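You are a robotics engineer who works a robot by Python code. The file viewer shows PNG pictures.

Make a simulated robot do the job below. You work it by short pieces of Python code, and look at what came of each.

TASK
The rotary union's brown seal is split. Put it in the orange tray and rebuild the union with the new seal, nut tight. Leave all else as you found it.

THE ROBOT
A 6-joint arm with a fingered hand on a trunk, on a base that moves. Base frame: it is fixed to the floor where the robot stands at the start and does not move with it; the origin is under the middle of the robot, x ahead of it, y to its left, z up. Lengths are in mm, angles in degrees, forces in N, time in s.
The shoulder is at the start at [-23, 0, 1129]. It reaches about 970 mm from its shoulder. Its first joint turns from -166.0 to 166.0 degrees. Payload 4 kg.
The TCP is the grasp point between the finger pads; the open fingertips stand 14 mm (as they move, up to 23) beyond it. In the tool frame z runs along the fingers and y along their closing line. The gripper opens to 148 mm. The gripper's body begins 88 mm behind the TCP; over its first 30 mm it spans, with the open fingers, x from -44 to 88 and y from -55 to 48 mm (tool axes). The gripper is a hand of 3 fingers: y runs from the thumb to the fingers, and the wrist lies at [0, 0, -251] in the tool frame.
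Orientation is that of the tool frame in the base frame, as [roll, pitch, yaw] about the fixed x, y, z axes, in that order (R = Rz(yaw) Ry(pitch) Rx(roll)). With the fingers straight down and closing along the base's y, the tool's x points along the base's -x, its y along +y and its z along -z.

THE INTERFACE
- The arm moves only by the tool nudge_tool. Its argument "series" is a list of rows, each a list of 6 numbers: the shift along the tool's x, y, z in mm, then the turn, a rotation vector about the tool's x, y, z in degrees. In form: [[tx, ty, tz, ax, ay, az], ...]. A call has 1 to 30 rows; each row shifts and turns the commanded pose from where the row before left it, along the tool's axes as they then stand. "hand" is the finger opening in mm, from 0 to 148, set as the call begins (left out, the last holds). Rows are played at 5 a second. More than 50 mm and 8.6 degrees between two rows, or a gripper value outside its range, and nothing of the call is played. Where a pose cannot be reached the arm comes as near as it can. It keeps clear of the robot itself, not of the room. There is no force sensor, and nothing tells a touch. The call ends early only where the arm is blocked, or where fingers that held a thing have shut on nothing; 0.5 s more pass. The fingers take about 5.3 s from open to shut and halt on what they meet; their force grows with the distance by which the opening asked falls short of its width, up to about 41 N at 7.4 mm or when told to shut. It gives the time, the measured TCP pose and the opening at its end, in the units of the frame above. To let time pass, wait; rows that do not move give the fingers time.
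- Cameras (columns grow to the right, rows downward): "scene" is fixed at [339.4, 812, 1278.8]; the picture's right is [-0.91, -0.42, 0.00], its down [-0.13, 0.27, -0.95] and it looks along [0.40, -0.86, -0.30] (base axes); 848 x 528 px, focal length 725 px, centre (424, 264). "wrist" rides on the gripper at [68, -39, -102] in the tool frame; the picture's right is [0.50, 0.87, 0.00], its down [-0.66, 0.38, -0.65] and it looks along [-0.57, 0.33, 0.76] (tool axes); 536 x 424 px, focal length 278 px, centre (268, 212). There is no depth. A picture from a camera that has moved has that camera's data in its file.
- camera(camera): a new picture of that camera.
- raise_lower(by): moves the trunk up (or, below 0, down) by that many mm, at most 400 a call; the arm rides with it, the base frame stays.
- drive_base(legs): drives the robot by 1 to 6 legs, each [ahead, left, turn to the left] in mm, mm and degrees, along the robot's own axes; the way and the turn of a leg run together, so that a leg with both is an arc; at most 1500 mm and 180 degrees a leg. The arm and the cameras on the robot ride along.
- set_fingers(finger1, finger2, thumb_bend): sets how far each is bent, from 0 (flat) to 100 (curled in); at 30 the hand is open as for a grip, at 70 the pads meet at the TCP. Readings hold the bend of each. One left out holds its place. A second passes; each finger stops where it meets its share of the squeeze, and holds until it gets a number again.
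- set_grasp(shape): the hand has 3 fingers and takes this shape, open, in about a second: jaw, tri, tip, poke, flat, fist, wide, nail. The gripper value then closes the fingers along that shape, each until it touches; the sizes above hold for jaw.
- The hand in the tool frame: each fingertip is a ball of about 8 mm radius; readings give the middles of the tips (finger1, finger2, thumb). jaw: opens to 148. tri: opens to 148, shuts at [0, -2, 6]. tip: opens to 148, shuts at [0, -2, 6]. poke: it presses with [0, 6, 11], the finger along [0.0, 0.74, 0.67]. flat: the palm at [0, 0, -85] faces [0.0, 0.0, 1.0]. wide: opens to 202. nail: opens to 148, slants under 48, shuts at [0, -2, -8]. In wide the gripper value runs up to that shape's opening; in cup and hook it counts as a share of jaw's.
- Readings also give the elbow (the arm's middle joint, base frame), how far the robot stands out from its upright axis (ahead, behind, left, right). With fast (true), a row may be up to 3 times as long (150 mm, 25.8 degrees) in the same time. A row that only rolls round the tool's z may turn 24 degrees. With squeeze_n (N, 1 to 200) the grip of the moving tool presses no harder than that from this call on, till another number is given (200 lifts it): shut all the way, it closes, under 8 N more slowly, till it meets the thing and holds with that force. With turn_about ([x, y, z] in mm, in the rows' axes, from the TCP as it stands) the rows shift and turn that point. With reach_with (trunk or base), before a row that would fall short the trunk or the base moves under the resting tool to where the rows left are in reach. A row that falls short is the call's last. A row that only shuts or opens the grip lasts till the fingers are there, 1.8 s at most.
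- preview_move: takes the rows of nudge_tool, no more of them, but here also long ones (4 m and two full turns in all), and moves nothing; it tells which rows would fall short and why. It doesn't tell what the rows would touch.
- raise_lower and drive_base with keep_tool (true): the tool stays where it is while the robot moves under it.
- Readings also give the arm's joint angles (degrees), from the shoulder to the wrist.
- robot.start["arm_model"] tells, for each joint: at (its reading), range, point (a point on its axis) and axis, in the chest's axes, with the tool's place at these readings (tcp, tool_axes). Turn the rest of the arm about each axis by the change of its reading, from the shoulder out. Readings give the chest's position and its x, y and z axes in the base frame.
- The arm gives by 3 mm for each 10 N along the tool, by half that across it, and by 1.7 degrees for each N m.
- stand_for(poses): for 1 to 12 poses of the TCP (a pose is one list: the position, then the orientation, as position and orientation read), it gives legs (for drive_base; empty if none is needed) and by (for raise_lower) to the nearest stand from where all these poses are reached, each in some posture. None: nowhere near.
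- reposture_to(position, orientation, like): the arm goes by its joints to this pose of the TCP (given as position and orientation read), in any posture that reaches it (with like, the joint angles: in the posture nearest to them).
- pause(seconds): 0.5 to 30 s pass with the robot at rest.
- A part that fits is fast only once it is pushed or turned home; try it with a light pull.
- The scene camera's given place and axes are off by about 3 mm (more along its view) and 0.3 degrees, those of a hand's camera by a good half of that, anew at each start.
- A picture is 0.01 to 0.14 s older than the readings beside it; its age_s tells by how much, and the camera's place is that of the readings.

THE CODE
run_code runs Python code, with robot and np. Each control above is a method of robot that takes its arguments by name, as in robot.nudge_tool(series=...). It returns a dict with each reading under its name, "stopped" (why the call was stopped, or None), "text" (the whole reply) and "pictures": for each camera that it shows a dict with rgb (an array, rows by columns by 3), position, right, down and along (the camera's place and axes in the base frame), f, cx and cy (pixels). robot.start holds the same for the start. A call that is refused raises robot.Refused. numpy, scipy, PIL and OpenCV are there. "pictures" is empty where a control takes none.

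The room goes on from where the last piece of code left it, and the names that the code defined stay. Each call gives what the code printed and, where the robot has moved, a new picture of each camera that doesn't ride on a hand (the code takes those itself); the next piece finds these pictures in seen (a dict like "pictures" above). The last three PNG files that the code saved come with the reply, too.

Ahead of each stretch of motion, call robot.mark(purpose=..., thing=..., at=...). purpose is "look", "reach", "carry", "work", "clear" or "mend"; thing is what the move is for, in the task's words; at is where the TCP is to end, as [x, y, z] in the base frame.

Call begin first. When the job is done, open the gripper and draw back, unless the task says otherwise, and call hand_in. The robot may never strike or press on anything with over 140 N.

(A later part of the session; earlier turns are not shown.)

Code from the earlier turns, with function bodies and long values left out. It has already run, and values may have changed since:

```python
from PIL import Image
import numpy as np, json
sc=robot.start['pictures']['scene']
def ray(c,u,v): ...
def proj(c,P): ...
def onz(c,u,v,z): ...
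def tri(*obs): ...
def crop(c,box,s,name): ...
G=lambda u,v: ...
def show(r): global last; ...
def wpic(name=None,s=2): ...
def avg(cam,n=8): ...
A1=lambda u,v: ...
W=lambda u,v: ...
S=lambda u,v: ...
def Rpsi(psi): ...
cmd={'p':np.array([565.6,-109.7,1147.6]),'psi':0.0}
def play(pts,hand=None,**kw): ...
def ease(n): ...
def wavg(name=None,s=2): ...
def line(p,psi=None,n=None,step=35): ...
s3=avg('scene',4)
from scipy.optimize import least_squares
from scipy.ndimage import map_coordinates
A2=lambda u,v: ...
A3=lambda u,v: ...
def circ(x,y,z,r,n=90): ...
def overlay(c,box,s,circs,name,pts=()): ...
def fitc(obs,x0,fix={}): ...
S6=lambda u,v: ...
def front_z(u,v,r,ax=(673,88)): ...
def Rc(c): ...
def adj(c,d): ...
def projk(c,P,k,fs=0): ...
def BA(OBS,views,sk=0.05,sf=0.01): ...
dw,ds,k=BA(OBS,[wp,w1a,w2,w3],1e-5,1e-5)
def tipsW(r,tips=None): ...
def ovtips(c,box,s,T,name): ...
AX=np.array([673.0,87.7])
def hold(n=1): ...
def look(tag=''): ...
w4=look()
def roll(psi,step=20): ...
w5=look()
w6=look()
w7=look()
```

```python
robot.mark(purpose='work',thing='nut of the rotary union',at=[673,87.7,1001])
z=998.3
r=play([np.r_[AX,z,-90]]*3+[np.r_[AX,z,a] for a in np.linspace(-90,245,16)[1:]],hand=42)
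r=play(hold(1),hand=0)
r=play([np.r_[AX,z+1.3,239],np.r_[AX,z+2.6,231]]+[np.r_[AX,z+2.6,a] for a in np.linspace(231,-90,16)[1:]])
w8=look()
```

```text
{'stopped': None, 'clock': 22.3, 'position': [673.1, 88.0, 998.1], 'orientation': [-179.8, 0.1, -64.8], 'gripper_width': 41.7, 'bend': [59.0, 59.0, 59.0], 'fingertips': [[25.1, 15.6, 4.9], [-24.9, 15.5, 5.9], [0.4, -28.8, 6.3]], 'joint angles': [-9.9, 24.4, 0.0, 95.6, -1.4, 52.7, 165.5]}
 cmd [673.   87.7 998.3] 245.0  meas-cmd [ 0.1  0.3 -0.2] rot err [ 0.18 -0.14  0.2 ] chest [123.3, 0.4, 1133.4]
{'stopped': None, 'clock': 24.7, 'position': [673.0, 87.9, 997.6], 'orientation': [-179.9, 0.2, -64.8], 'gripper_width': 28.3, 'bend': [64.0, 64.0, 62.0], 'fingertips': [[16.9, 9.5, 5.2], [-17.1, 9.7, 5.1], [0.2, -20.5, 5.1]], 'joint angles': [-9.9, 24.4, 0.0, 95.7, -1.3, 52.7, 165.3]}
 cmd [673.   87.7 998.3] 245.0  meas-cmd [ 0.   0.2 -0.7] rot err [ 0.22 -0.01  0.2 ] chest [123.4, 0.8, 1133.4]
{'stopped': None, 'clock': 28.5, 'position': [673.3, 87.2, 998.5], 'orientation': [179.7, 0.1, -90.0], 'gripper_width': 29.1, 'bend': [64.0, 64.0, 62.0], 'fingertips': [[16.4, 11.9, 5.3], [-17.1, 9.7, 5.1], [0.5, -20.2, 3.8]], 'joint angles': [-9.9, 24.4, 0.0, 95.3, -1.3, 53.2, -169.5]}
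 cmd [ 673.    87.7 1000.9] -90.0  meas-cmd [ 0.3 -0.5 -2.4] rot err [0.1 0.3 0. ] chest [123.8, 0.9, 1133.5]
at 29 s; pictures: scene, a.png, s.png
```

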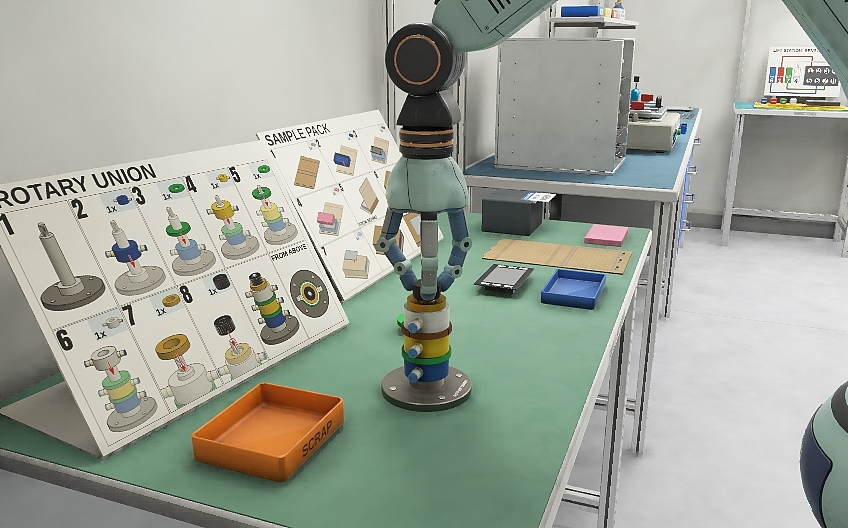

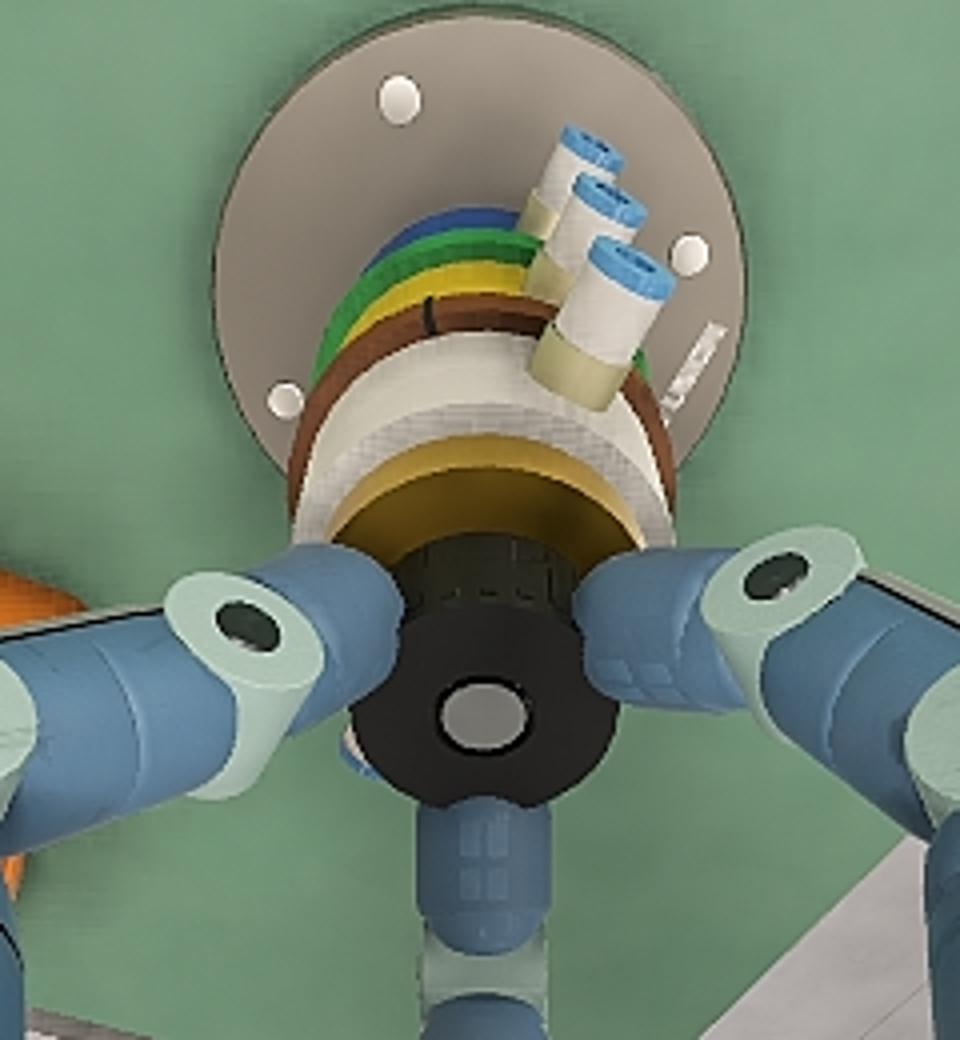

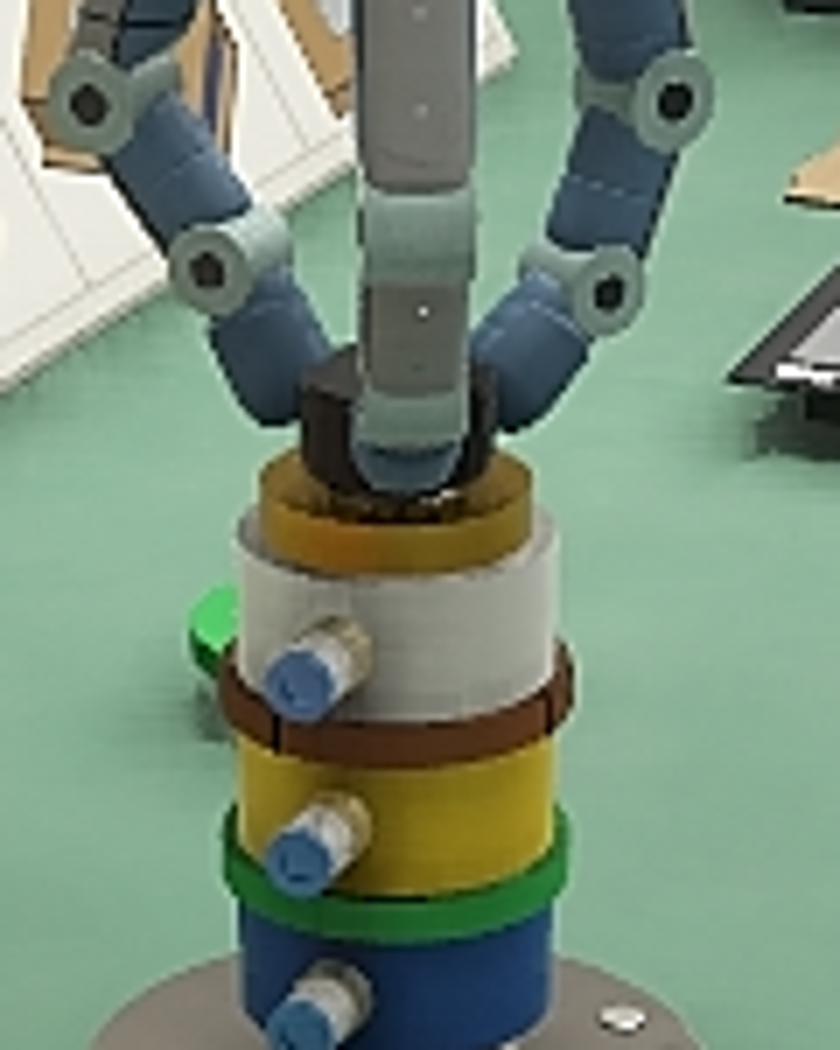

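```python
import cv2
def shift(a,b,box,guess=(0,0)):
    A=a['rgbf'].mean(2);B=b['rgbf'].mean(2)
    A=cv2.GaussianBlur(A,(0,0),0.8);B=cv2.GaussianBlur(B,(0,0),0.8)
    yy,xx=np.mgrid[box[1]:box[3],box[0]:box[2]];T=A[yy,xx]
    def res(x): return (map_coordinates(B,[yy+x[1],xx+x[0]],order=3)*x[2]+x[3]-T).ravel()
    s=least_squares(res,[*guess,1,0],loss='soft_l1',f_scale=5);return s.x[:2]
scA=adj(sc,ds)
for n,w in [('w4',w4),('w5',w5),('w6',w6),('w7',w7),('w8',w8)]:
    P=np.array([673,88+45,1022+251.]);g=proj(scA,P+[0,0,w['cmd'][0][2]-1022])-proj(scA,P)
    d=shift(s3,w['scene'],(392,14,432,56),g)
    print(n,w['cmd'][0][2],'z est',1022+d[1]/g[1]*(w['cmd'][0][2]-1022),'dx',d[0]-g[0],'tcp',w['tcp'][2],'cam',w['position'][2]-102.3)
ims=[crop(s,(405,272,450,315),8,'t.png') for s in (s3,w4['scene'],w6['scene'],w8['scene'])]
C=Image.new('RGB',(ims[0].width*4,ims[0].height))
for i,m in enumerate(ims):C.paste(m,(i*m.width,0))
C.save('t.png')
```

```text
w4 996.3 z est 995.4233042198198 dx -0.3893827328165228 tcp 993.3 cam 992.8
w5 996.3 z est 995.5133830748216 dx -0.027727569826211704 tcp 994.7 cam 994.7
w6 996.3 z est 996.8441962736672 dx -0.8548687536675285 tcp 996.4 cam 995.8
w7 1000.0 z est 997.3401640349666 dx -0.8870232777894507 tcp 996.6 cam 996.3
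w8 1000.9 z est 999.8058549397632 dx -1.2287577947482622 tcp 998.5 cam 997.1000000000001
at 29 s; pictures: t.png
```

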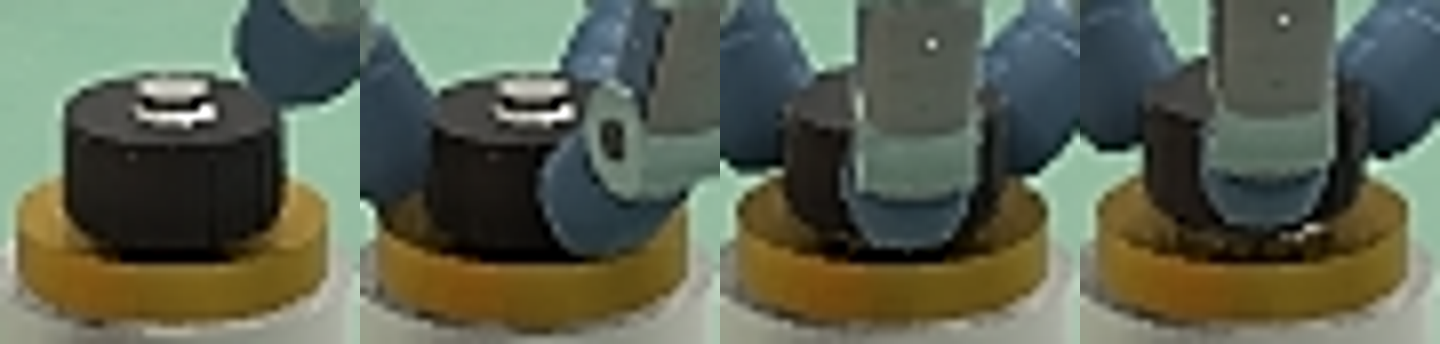

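```python
def zest(w):
    P=np.array([673,88+45,1022+251.]);g=proj(scA,P+[0,0,w['cmd'][0][2]-1022])-proj(scA,P)
    g1=proj(scA,P+[0,0,w['cmd'][0][2]-1021])-proj(scA,P)-g
    d=shift(s3,w['scene'],(392,14,432,56),g);print('z lag',(d[1]-g[1])/g1[1])
robot.mark(purpose='work',thing='nut of the rotary union',at=[673,87.7,1003.5])
r=play(line([*AX,1003.5],n=2))
w9=look();zest(w9)
```

```text
{'stopped': None, 'clock': 29.0, 'position': [673.3, 87.5, 998.9], 'orientation': [179.5, 0.1, -90.1], 'gripper_width': 29.1, 'bend': [64.0, 64.0, 62.0], 'fingertips': [[17.6, 9.7, 4.8], [-17.1, 9.7, 5.1], [0.5, -20.2, 3.8]], 'joint angles': [-9.9, 24.3, 0.0, 95.3, -1.3, 53.3, -169.4]}
 cmd [ 673.    87.7 1003.5] -90.0  meas-cmd [ 0.3 -0.2 -4.6] rot err [ 0.1  0.5 -0.1] chest [124.9, 0.8, 1132.5]
z lag -3.603412305046905
at 29 s; pictures: scene, a.png, s.png
```

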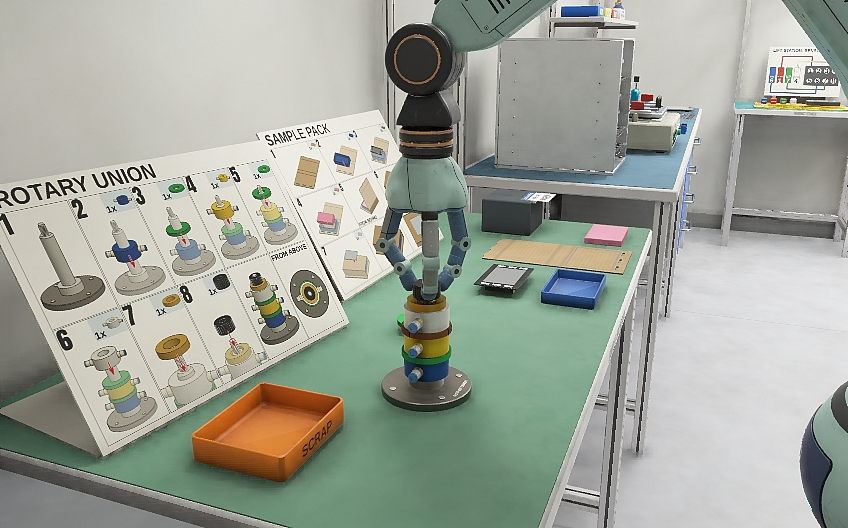

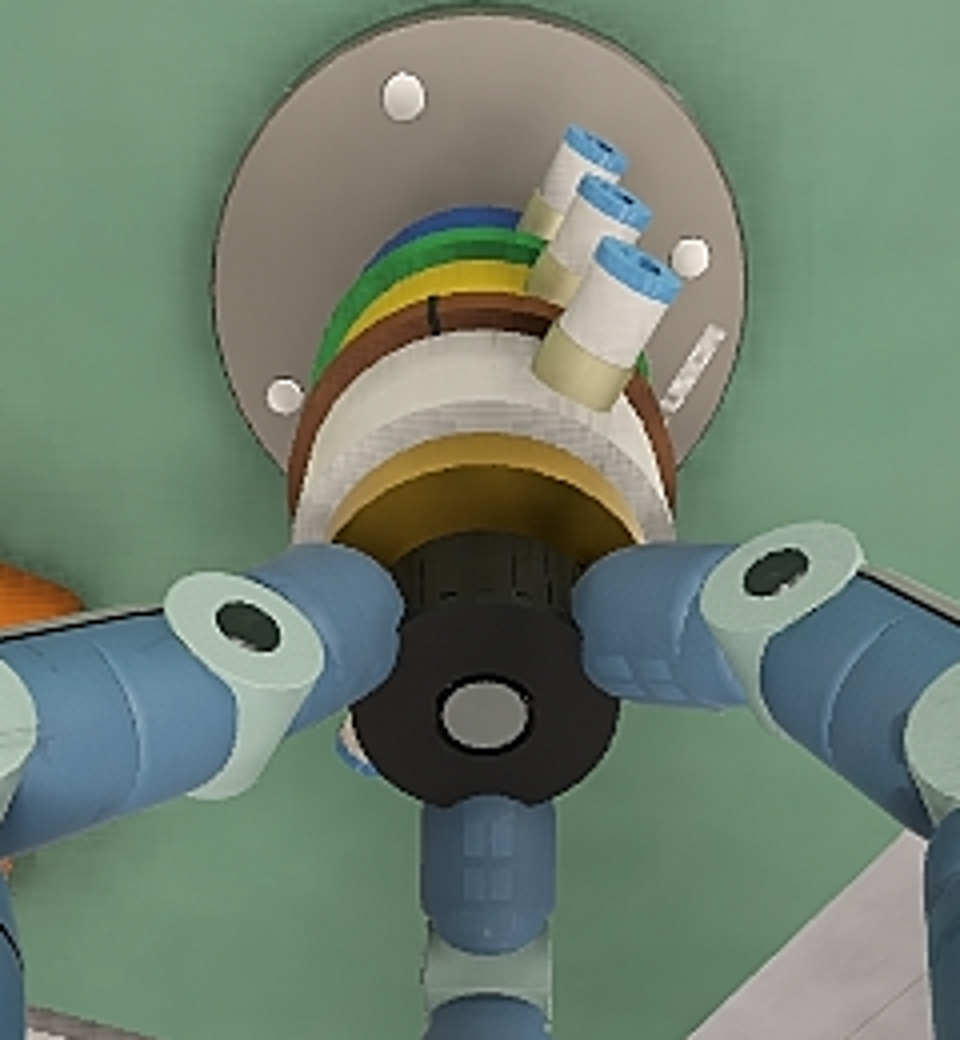

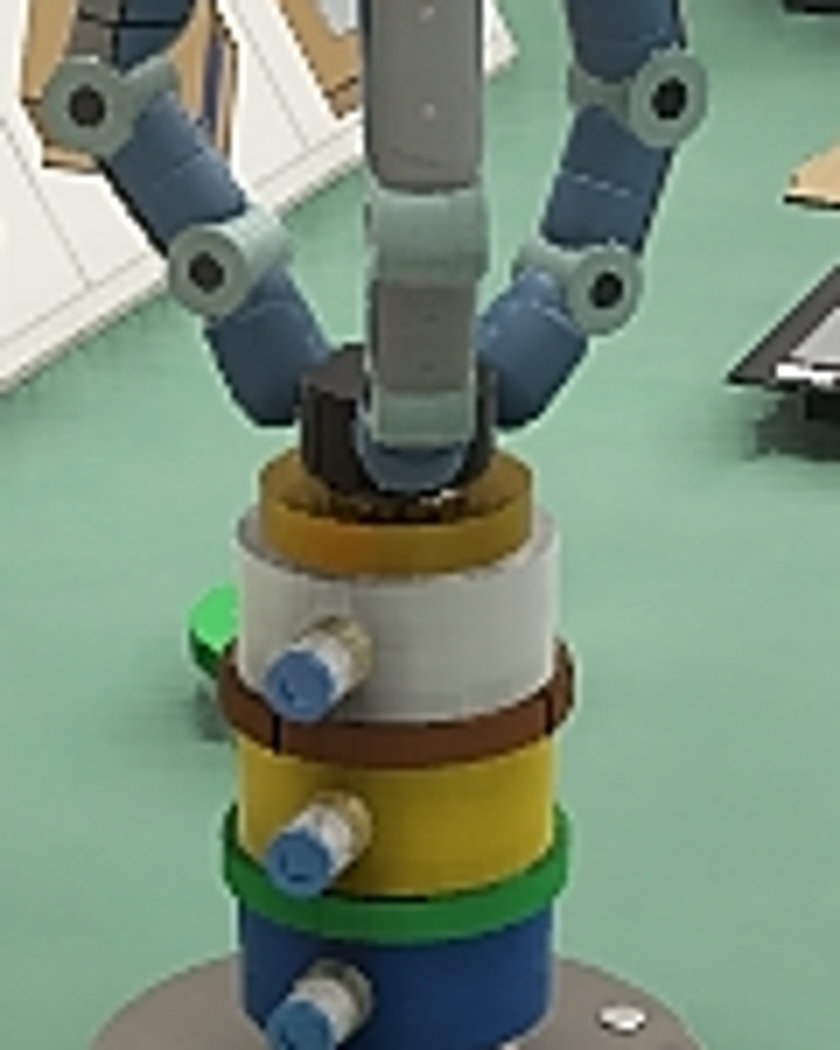

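```python
def stroke(z):
    robot.mark(purpose='work',thing='nut of the rotary union',at=[673,87.7,z+4])
    play([np.r_[AX,z,-90]]*3+[np.r_[AX,z,a] for a in np.linspace(-90,245,16)[1:]],hand=42)
    play(hold(1),hand=0)
    play([np.r_[AX,z+1.3,239],np.r_[AX,z+2.6,231]]+[np.r_[AX,z+2.6,a] for a in np.linspace(231,-82,15)[1:]]+[np.r_[AX,z+4.2,-90]])
    w=look();zest(w);return w
w10=stroke(999.0)
```

```text
{'stopped': None, 'clock': 33.7, 'position': [673.4, 86.5, 999.0], 'orientation': [179.9, -0.2, -65.1], 'gripper_width': 43.1, 'bend': [59.0, 59.0, 58.0], 'fingertips': [[24.3, 14.5, 6.1], [-25.3, 15.4, 6.4], [0.2, -28.8, 5.6]], 'joint angles': [-10.0, 24.4, 0.0, 95.4, -1.9, 53.0, 166.2]}
 cmd [673.   87.7 999. ] 245.0  meas-cmd [ 0.4 -1.2  0. ] rot err [-0.22  0.01 -0.1 ] chest [124.0, -0.4, 1132.1]
{'stopped': None, 'clock': 35.2, 'position': [673.4, 88.5, 996.7], 'orientation': [179.9, -0.2, -65.0], 'gripper_width': 27.3, 'bend': [64.0, 64.0, 63.0], 'fingertips': [[16.0, 10.0, 4.3], [-17.6, 10.7, 5.1], [-0.2, -20.8, 4.6]], 'joint angles': [-10.0, 24.5, 0.0, 95.4, -1.9, 52.9, 166.1]}
 cmd [673.   87.7 999. ] 245.0  meas-cmd [ 0.4  0.8 -2.3] rot err [-0.22  0.01 -0.  ] chest [124.2, -0.2, 1132.1]
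{'stopped': None, 'clock': 39.0, 'position': [673.9, 87.5, 999.2], 'orientation': [179.7, 0.0, -89.9], 'gripper_width': 28.0, 'bend': [65.0, 64.0, 63.0], 'fingertips': [[15.5, 10.3, 3.9], [-16.8, 11.0, 4.9], [0.8, -18.5, 4.8]], 'joint angles': [-10.0, 24.4, 0.0, 95.2, -1.6, 53.3, -169.2]}
 cmd [ 673.    87.7 1003.2] -90.0  meas-cmd [ 0.9 -0.2 -4. ] rot err [-0.   0.3  0.1] chest [124.1, -0.4, 1132.4]
z lag -2.749738849594746
at 39 s; pictures: scene, a.png, s.png
```

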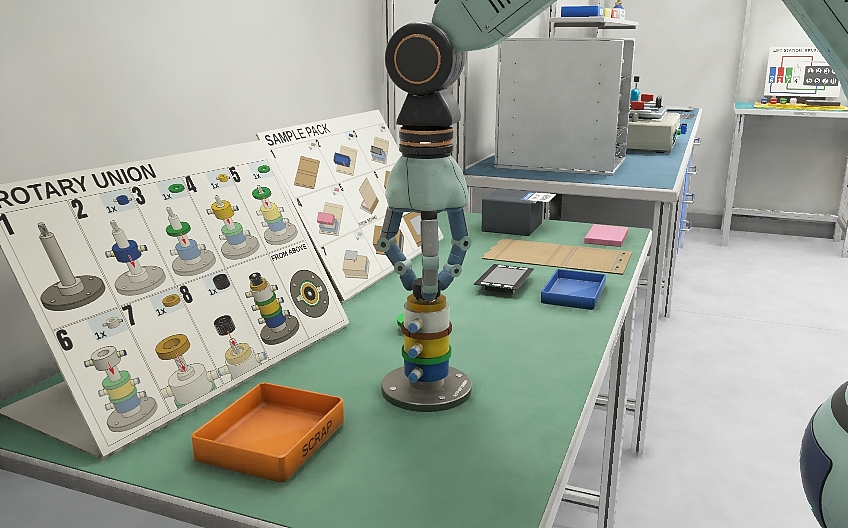

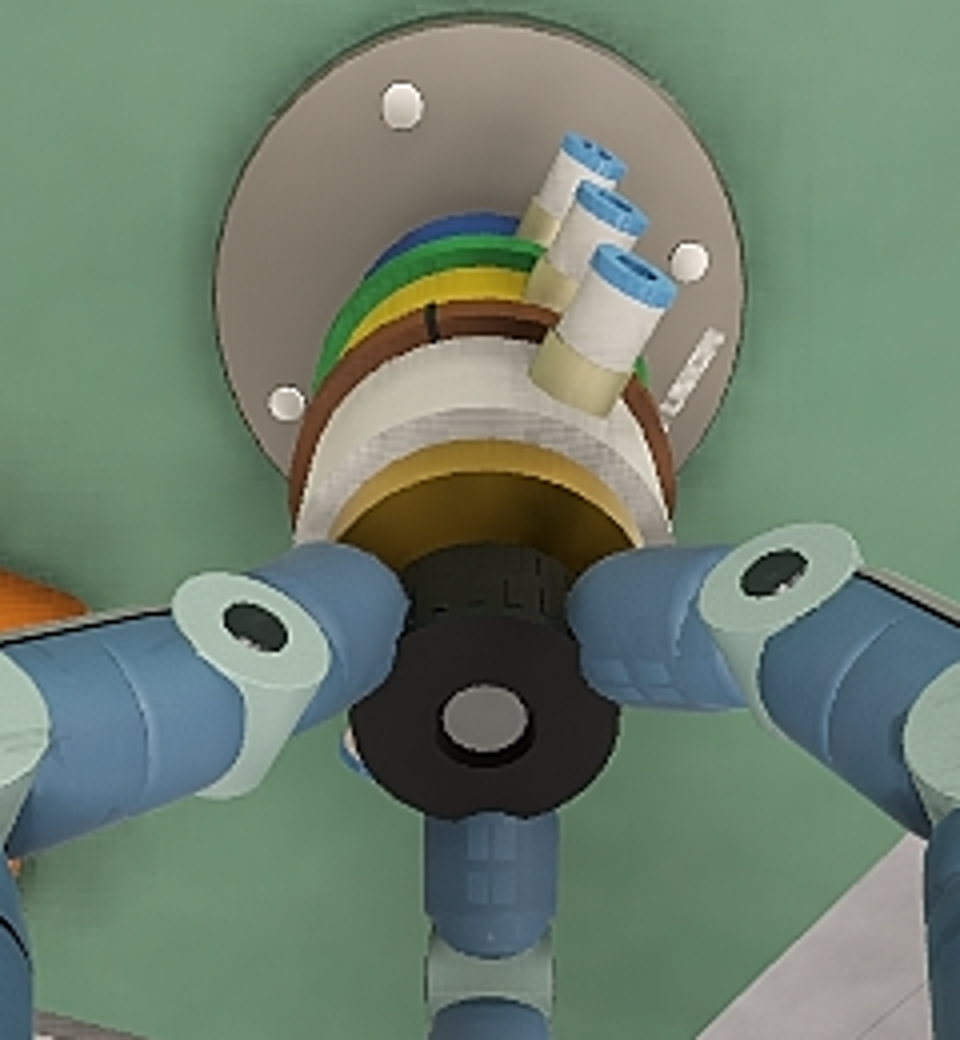

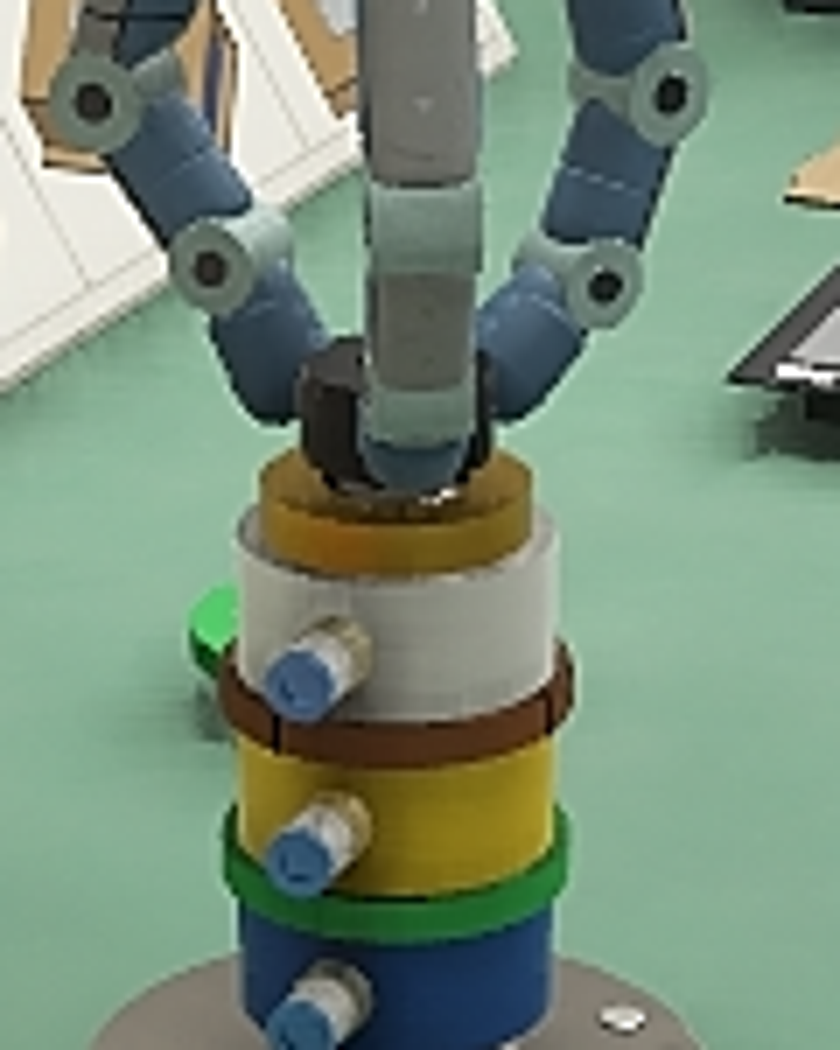

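```python
w11=stroke(1000.4)
```

```text
{'stopped': None, 'clock': 43.0, 'position': [672.6, 87.6, 1000.1], 'orientation': [-179.9, -0.2, -65.0], 'gripper_width': 43.3, 'bend': [59.0, 59.0, 58.0], 'fingertips': [[25.0, 14.0, 6.0], [-24.9, 13.9, 6.0], [-0.2, -28.7, 4.4]], 'joint angles': [-10.1, 24.1, 0.0, 95.6, -1.9, 52.9, 166.1]}
 cmd [ 673.    87.7 1000.4] 245.0  meas-cmd [-0.4 -0.1 -0.3] rot err [-0.14 -0.18  0.  ] chest [123.7, 0.8, 1133.5]
{'stopped': None, 'clock': 44.4, 'position': [673.7, 88.4, 998.7], 'orientation': [180.0, -0.2, -64.6], 'gripper_width': 26.4, 'bend': [64.0, 64.0, 63.0], 'fingertips': [[16.9, 10.0, 4.5], [-18.0, 11.2, 3.6], [0.8, -20.0, 5.2]], 'joint angles': [-10.1, 24.3, 0.0, 95.6, -1.9, 52.8, 165.8]}
 cmd [ 673.    87.7 1000.4] 245.0  meas-cmd [ 0.7  0.7 -1.7] rot err [-0.18 -0.09  0.4 ] chest [124.1, 0.9, 1133.4]
{'stopped': None, 'clock': 48.2, 'position': [673.4, 88.5, 1000.4], 'orientation': [179.9, -0.1, -89.6], 'gripper_width': 26.4, 'bend': [64.0, 64.0, 63.0], 'fingertips': [[16.3, 10.0, 4.6], [-18.5, 10.8, 4.9], [0.8, -20.0, 5.2]], 'joint angles': [-10.1, 24.1, 0.0, 95.5, -1.8, 53.2, -169.4]}
 cmd [ 673.    87.7 1004.6] -90.0  meas-cmd [ 0.4  0.8 -4.2] rot err [-0.1  0.1  0.4] chest [124.0, 0.8, 1132.8]
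z lag -3.0840217606169036
at 48 s; pictures: scene, a.png, s.png
```

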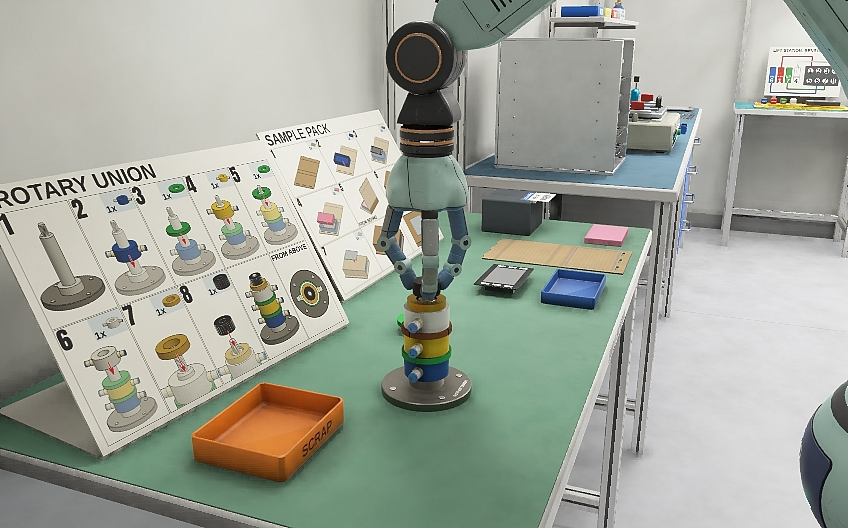

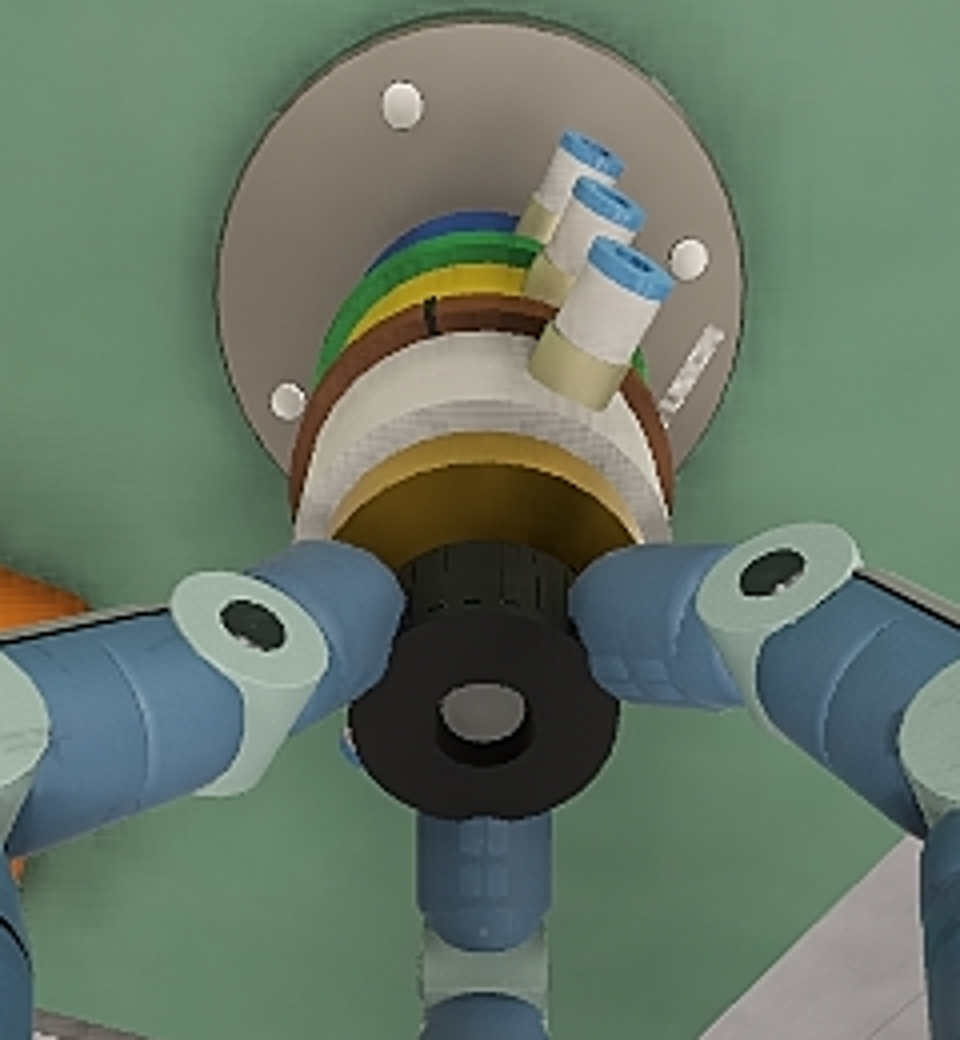

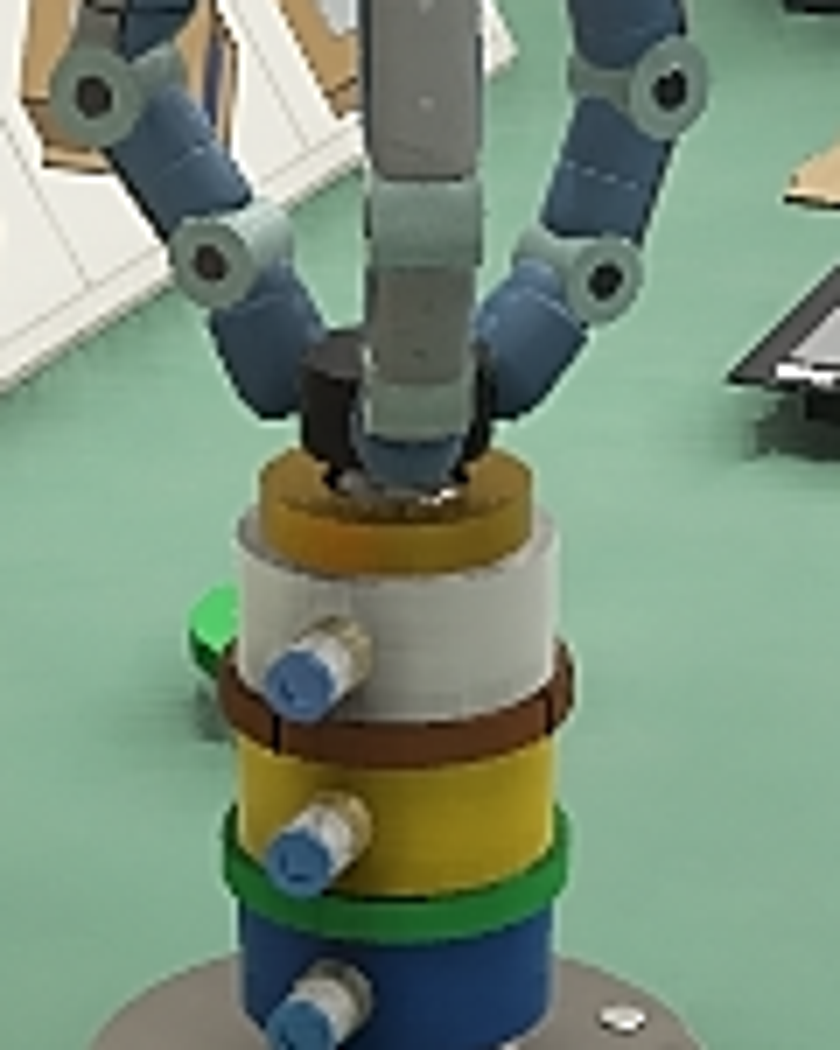

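```python
w12=stroke(1001.8)
```

```text
{'stopped': None, 'clock': 52.2, 'position': [673.7, 88.7, 1000.9], 'orientation': [179.9, -0.2, -65.0], 'gripper_width': 41.9, 'bend': [59.0, 59.0, 58.0], 'fingertips': [[25.1, 14.4, 6.2], [-25.0, 14.0, 6.6], [-0.1, -28.9, 6.1]], 'joint angles': [-10.1, 24.1, 0.0, 95.4, -1.8, 53.3, 166.1]}
 cmd [ 673.    87.7 1001.8] 245.0  meas-cmd [ 0.7  1.  -0.9] rot err [-0.22  0.01 -0.  ] chest [123.3, -0.6, 1132.4]
{'stopped': None, 'clock': 54.2, 'position': [674.0, 88.5, 999.5], 'orientation': [179.8, -0.1, -64.5], 'gripper_width': 26.9, 'bend': [64.0, 64.0, 62.0], 'fingertips': [[17.1, 10.0, 4.5], [-16.2, 9.5, 6.2], [-0.1, -19.9, 5.1]], 'joint angles': [-10.0, 24.1, 0.0, 95.5, -1.8, 53.2, 165.6]}
 cmd [ 673.    87.7 1001.8] 245.0  meas-cmd [ 1.   0.8 -2.3] rot err [-0.18  0.14  0.5 ] chest [123.8, -0.3, 1132.3]
{'stopped': None, 'clock': 58.1, 'position': [673.6, 87.4, 1006.1], 'orientation': [180.0, -0.1, -89.6], 'gripper_width': 27.8, 'bend': [65.0, 64.0, 62.0], 'fingertips': [[17.1, 10.0, 4.5], [-17.0, 8.9, 4.9], [-0.1, -19.9, 5.1]], 'joint angles': [-10.0, 23.8, 0.0, 95.0, -1.7, 53.9, -169.6]}
 cmd [ 673.    87.7 1006. ] -90.0  meas-cmd [ 0.6 -0.3  0.1] rot err [-0.1 -0.   0.4] chest [123.4, -0.7, 1132.4]
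z lag 0.6923736167745627
at 58 s; pictures: scene, a.png, s.png
```

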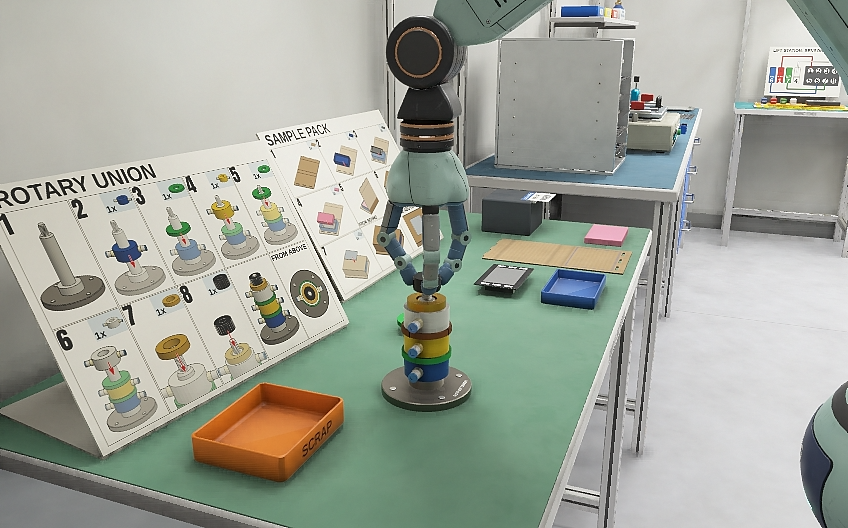

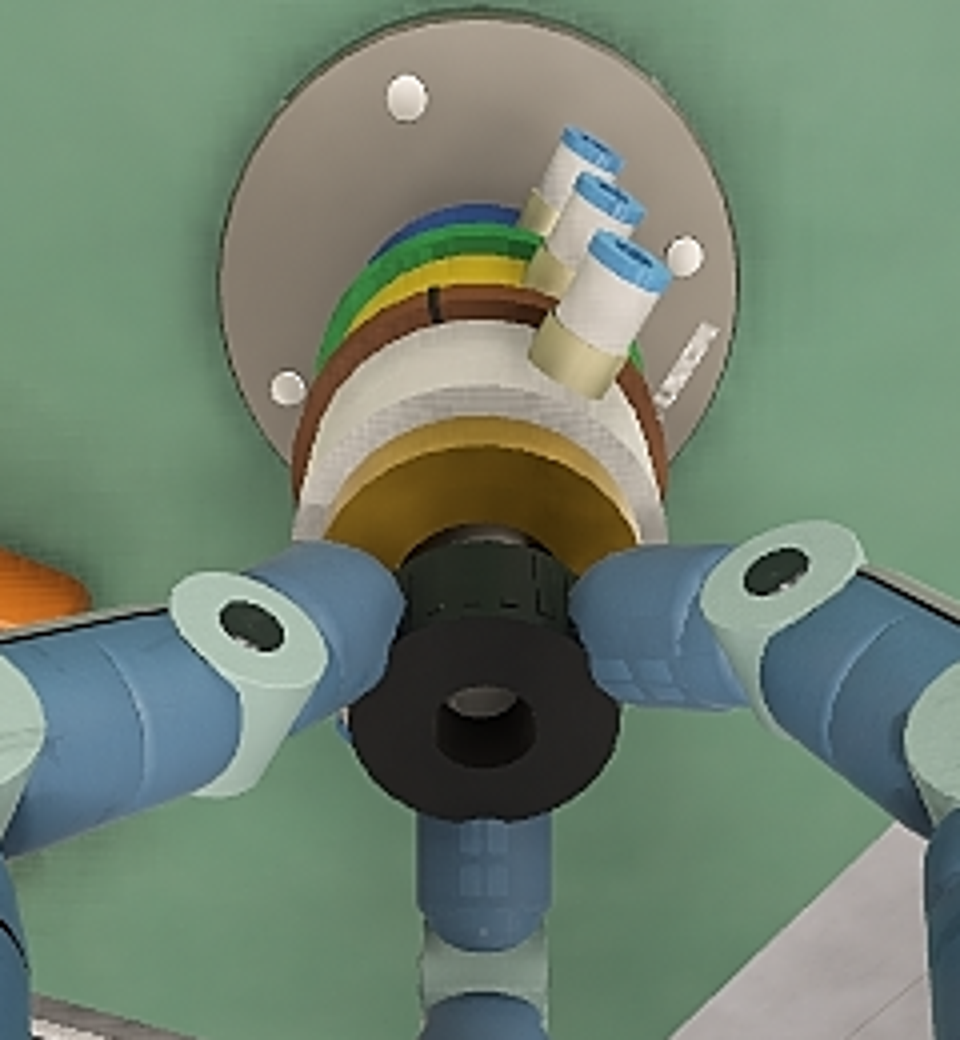

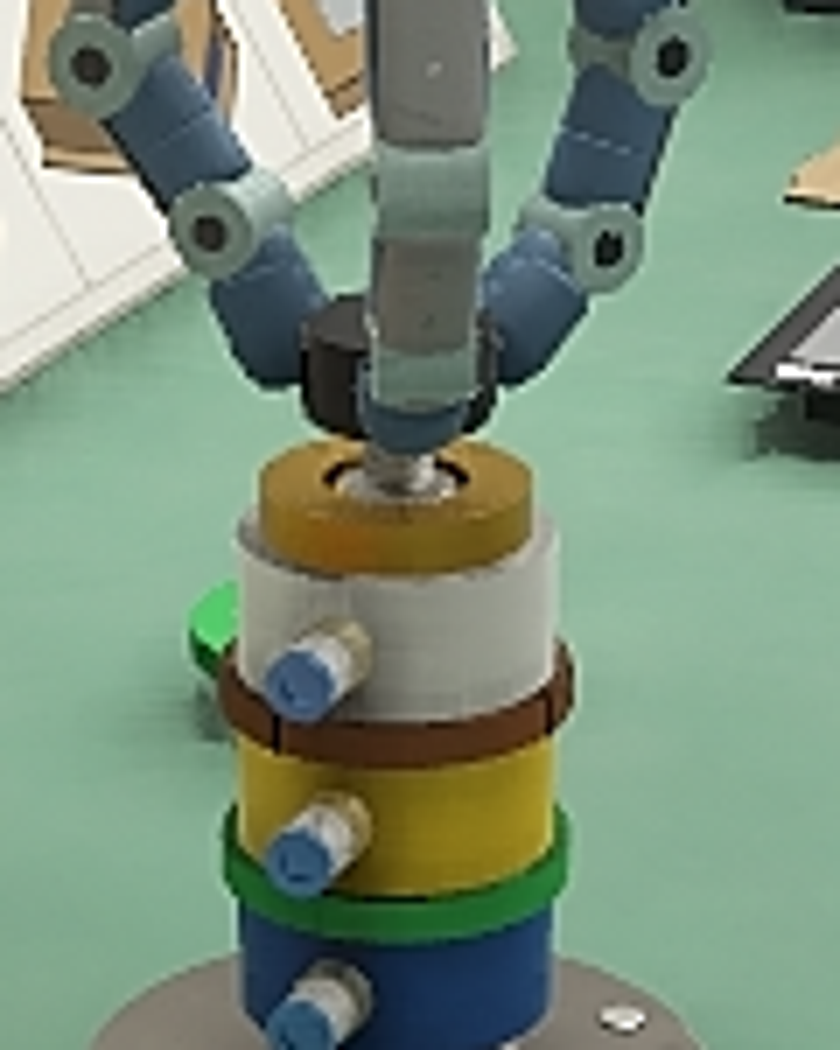

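```python
def path(ways,psi=None,rad=30,vmax=40,v0=6,v1=4,acc=9,turn=(0.1,0.85)):
    """rounded polyline from the commanded pose through ways; speeds in mm per row"""
    P=[cmd['p']]+[np.array(w,float) for w in ways];D=[P[0]]
    rads=rad if hasattr(rad,'__len__') else [rad]*len(P)
    for i in range(1,len(P)-1):
        a,b,c=P[i-1],P[i],P[i+1];la,lc=np.linalg.norm(a-b),np.linalg.norm(c-b)
        rr=rads[i-1];ra,rc=(rr if hasattr(rr,'__len__') else (rr,rr))
        ra=min(ra,la*(1 if i==1 else .5));rc=min(rc,lc*(1 if i==len(P)-2 else .5))
        s,e=b+(a-b)/la*ra,b+(c-b)/lc*rc
        D+=[(1-t)**2*s+2*t*(1-t)*b+t*t*e for t in np.linspace(0,1,20)]
    D=np.array(D+[P[-1]]);L=np.r_[0,np.cumsum(np.linalg.norm(np.diff(D,axis=0),axis=1)+1e-9)]
    s=np.linspace(0,L[-1],2000);v=np.minimum(vmax,np.minimum(np.sqrt(v0**2+2*acc*s),np.sqrt(v1**2+2*acc*.6*(L[-1]-s))))
    t=np.r_[0,np.cumsum(np.diff(s)/v[1:])];n=int(np.ceil(t[-1]))
    dpsi=0 if psi is None else psi-cmd['psi']
    while True:
        ts=np.arange(1,n+1)/n*t[-1];ss=np.interp(ts,t,s)
        ta,tb=np.interp([turn[0]*L[-1],turn[1]*L[-1]],s,t)
        ps=cmd['psi']+dpsi*np.clip((ts-ta)/(tb-ta),0,1)
        if np.abs(np.diff(np.r_[cmd['psi'],ps])).max()<=8.5:break
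        n+=1
    return [np.r_[[np.interp(a,L,D[:,j]) for j in range(3)],b] for a,b in zip(ss,ps)]
NUT=np.array([585.,0.])
pts=path([[*AX,1034],[598,13,1022],[*NUT,925],[*NUT,881]],psi=-62,rad=[(15,30),40,20],acc=7)
print(np.array(pts))
robot.mark(purpose='carry',thing='nut of the rotary union',at=[585,0,877.5])
r=play(pts)
def look2(P,half=60):
    w=wavg();s=avg('scene',3);w['scene']=s
    u,v=proj(scA,P).astype(int)
    crop(w,(130,20,410,300),4,'a.png');crop(s,(u-half,v-half,u+half,v+half),8,'s.png');return w
w13=look2([*NUT,885],45)
```

```text
[[ 673.     87.7  1014.92  -90.  ]
 [ 669.35   84.07 1028.28  -90.  ]
 [ 654.42   69.19 1030.96  -86.49]
 [ 634.8    49.65 1027.89  -82.64]
 [ 611.64   26.58 1020.86  -78.79]
 [ 596.15   11.14  998.24  -74.93]
 [ 591.15    6.15  970.87  -71.08]
 [ 587.91    2.91  946.74  -67.23]
 [ 585.75    0.75  926.2   -63.37]
 [ 585.03    0.03  909.24  -62.  ]
 [ 585.      0.    896.04  -62.  ]
 [ 585.      0.    886.63  -62.  ]
 [ 585.      0.    881.    -62.  ]]
{'stopped': None, 'clock': 61.6, 'position': [587.8, -0.5, 882.2], 'orientation': [179.8, -0.2, -117.7], 'gripper_width': 27.9, 'bend': [64.0, 64.0, 62.0], 'fingertips': [[17.1, 10.0, 4.5], [-17.0, 8.9, 4.9], [-0.1, -19.9, 5.1]], 'joint angles': [0.0, 26.2, 0.0, 118.6, -0.1, 28.1, -152.2]}
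 cmd [585.   0. 881.] -62.0  meas-cmd [ 2.8 -0.5  1.2] rot err [-0.08  0.27  0.3 ] chest [123.4, -0.7, 1132.4]
at 62 s; pictures: scene, a.png, s.png
```

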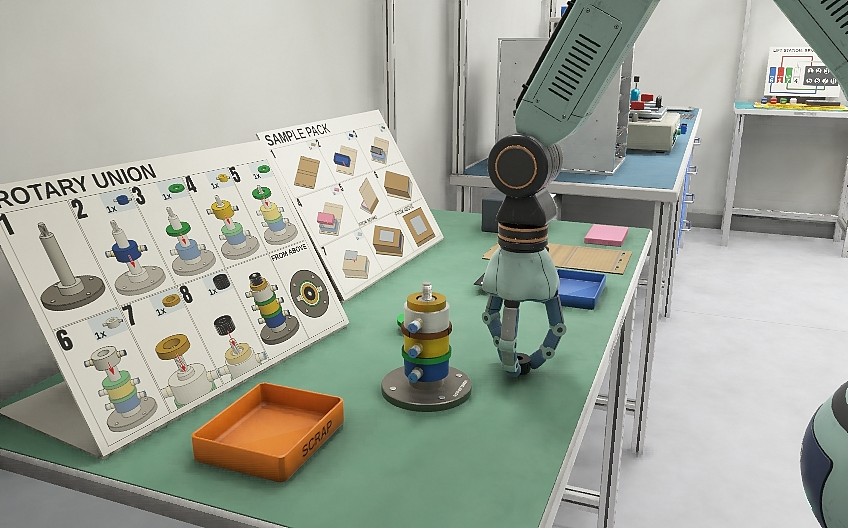

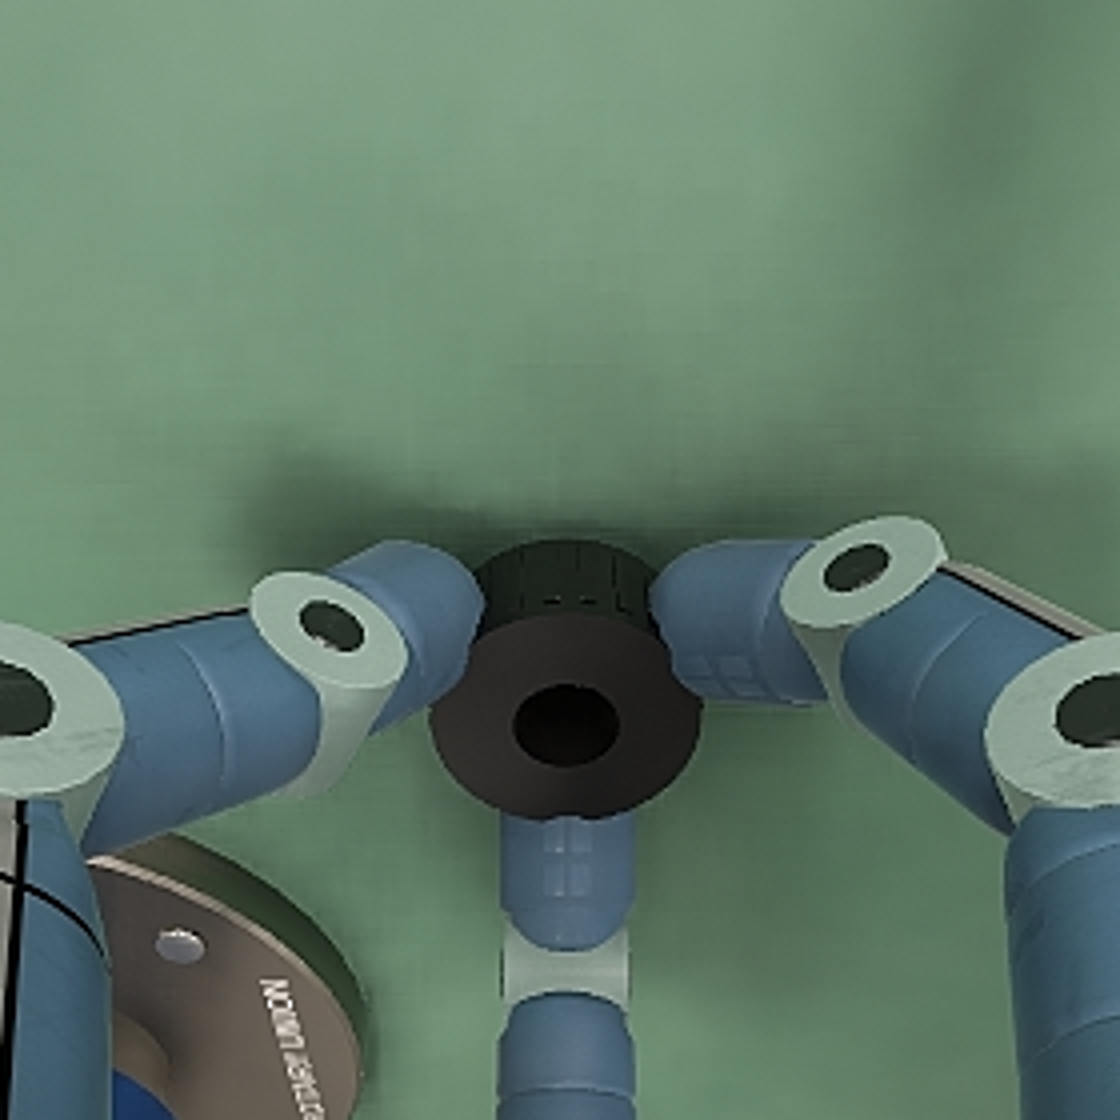

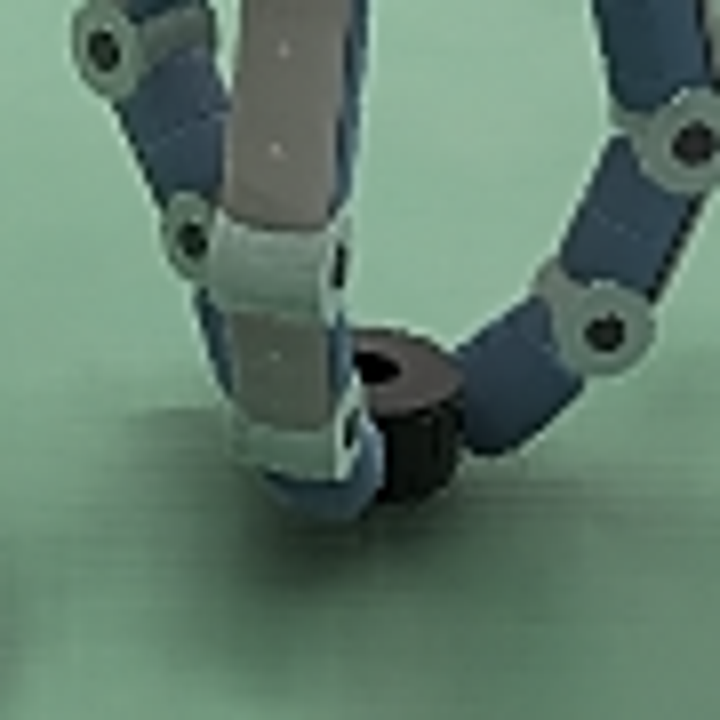

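```python
r=play(line([*NUT,876.0],n=2))
w14=look2([*NUT,885],45)
d=shift(w13['scene'],w14['scene'],(498,140,535,180),(0,3));print(d, proj(scA,[585,45,1127])-proj(scA,[585,45,1132]))
d=shift(w13['scene'],w14['scene'],(519,355,530,378),(0,3));print(d, proj(scA,[585,0,870])-proj(scA,[585,0,875]))
```

```text
{'stopped': None, 'clock': 62.5, 'position': [585.3, -0.4, 875.2], 'orientation': [179.8, -0.2, -117.7], 'gripper_width': 27.9, 'bend': [64.0, 64.0, 62.0], 'fingertips': [[17.1, 10.0, 4.5], [-17.0, 8.9, 4.9], [-0.1, -19.9, 5.1]], 'joint angles': [0.0, 27.0, 0.0, 118.6, -0.1, 27.3, -152.2]}
 cmd [585.   0. 876.] -62.0  meas-cmd [ 0.3 -0.4 -0.8] rot err [-0.08  0.27  0.3 ] chest [123.3, -0.7, 1132.4]
[-0.05  4.96] [-0.18  4.46]
[-0.07  3.91] [-0.16  3.58]
at 62 s; pictures: scene, a.png, s.png
```

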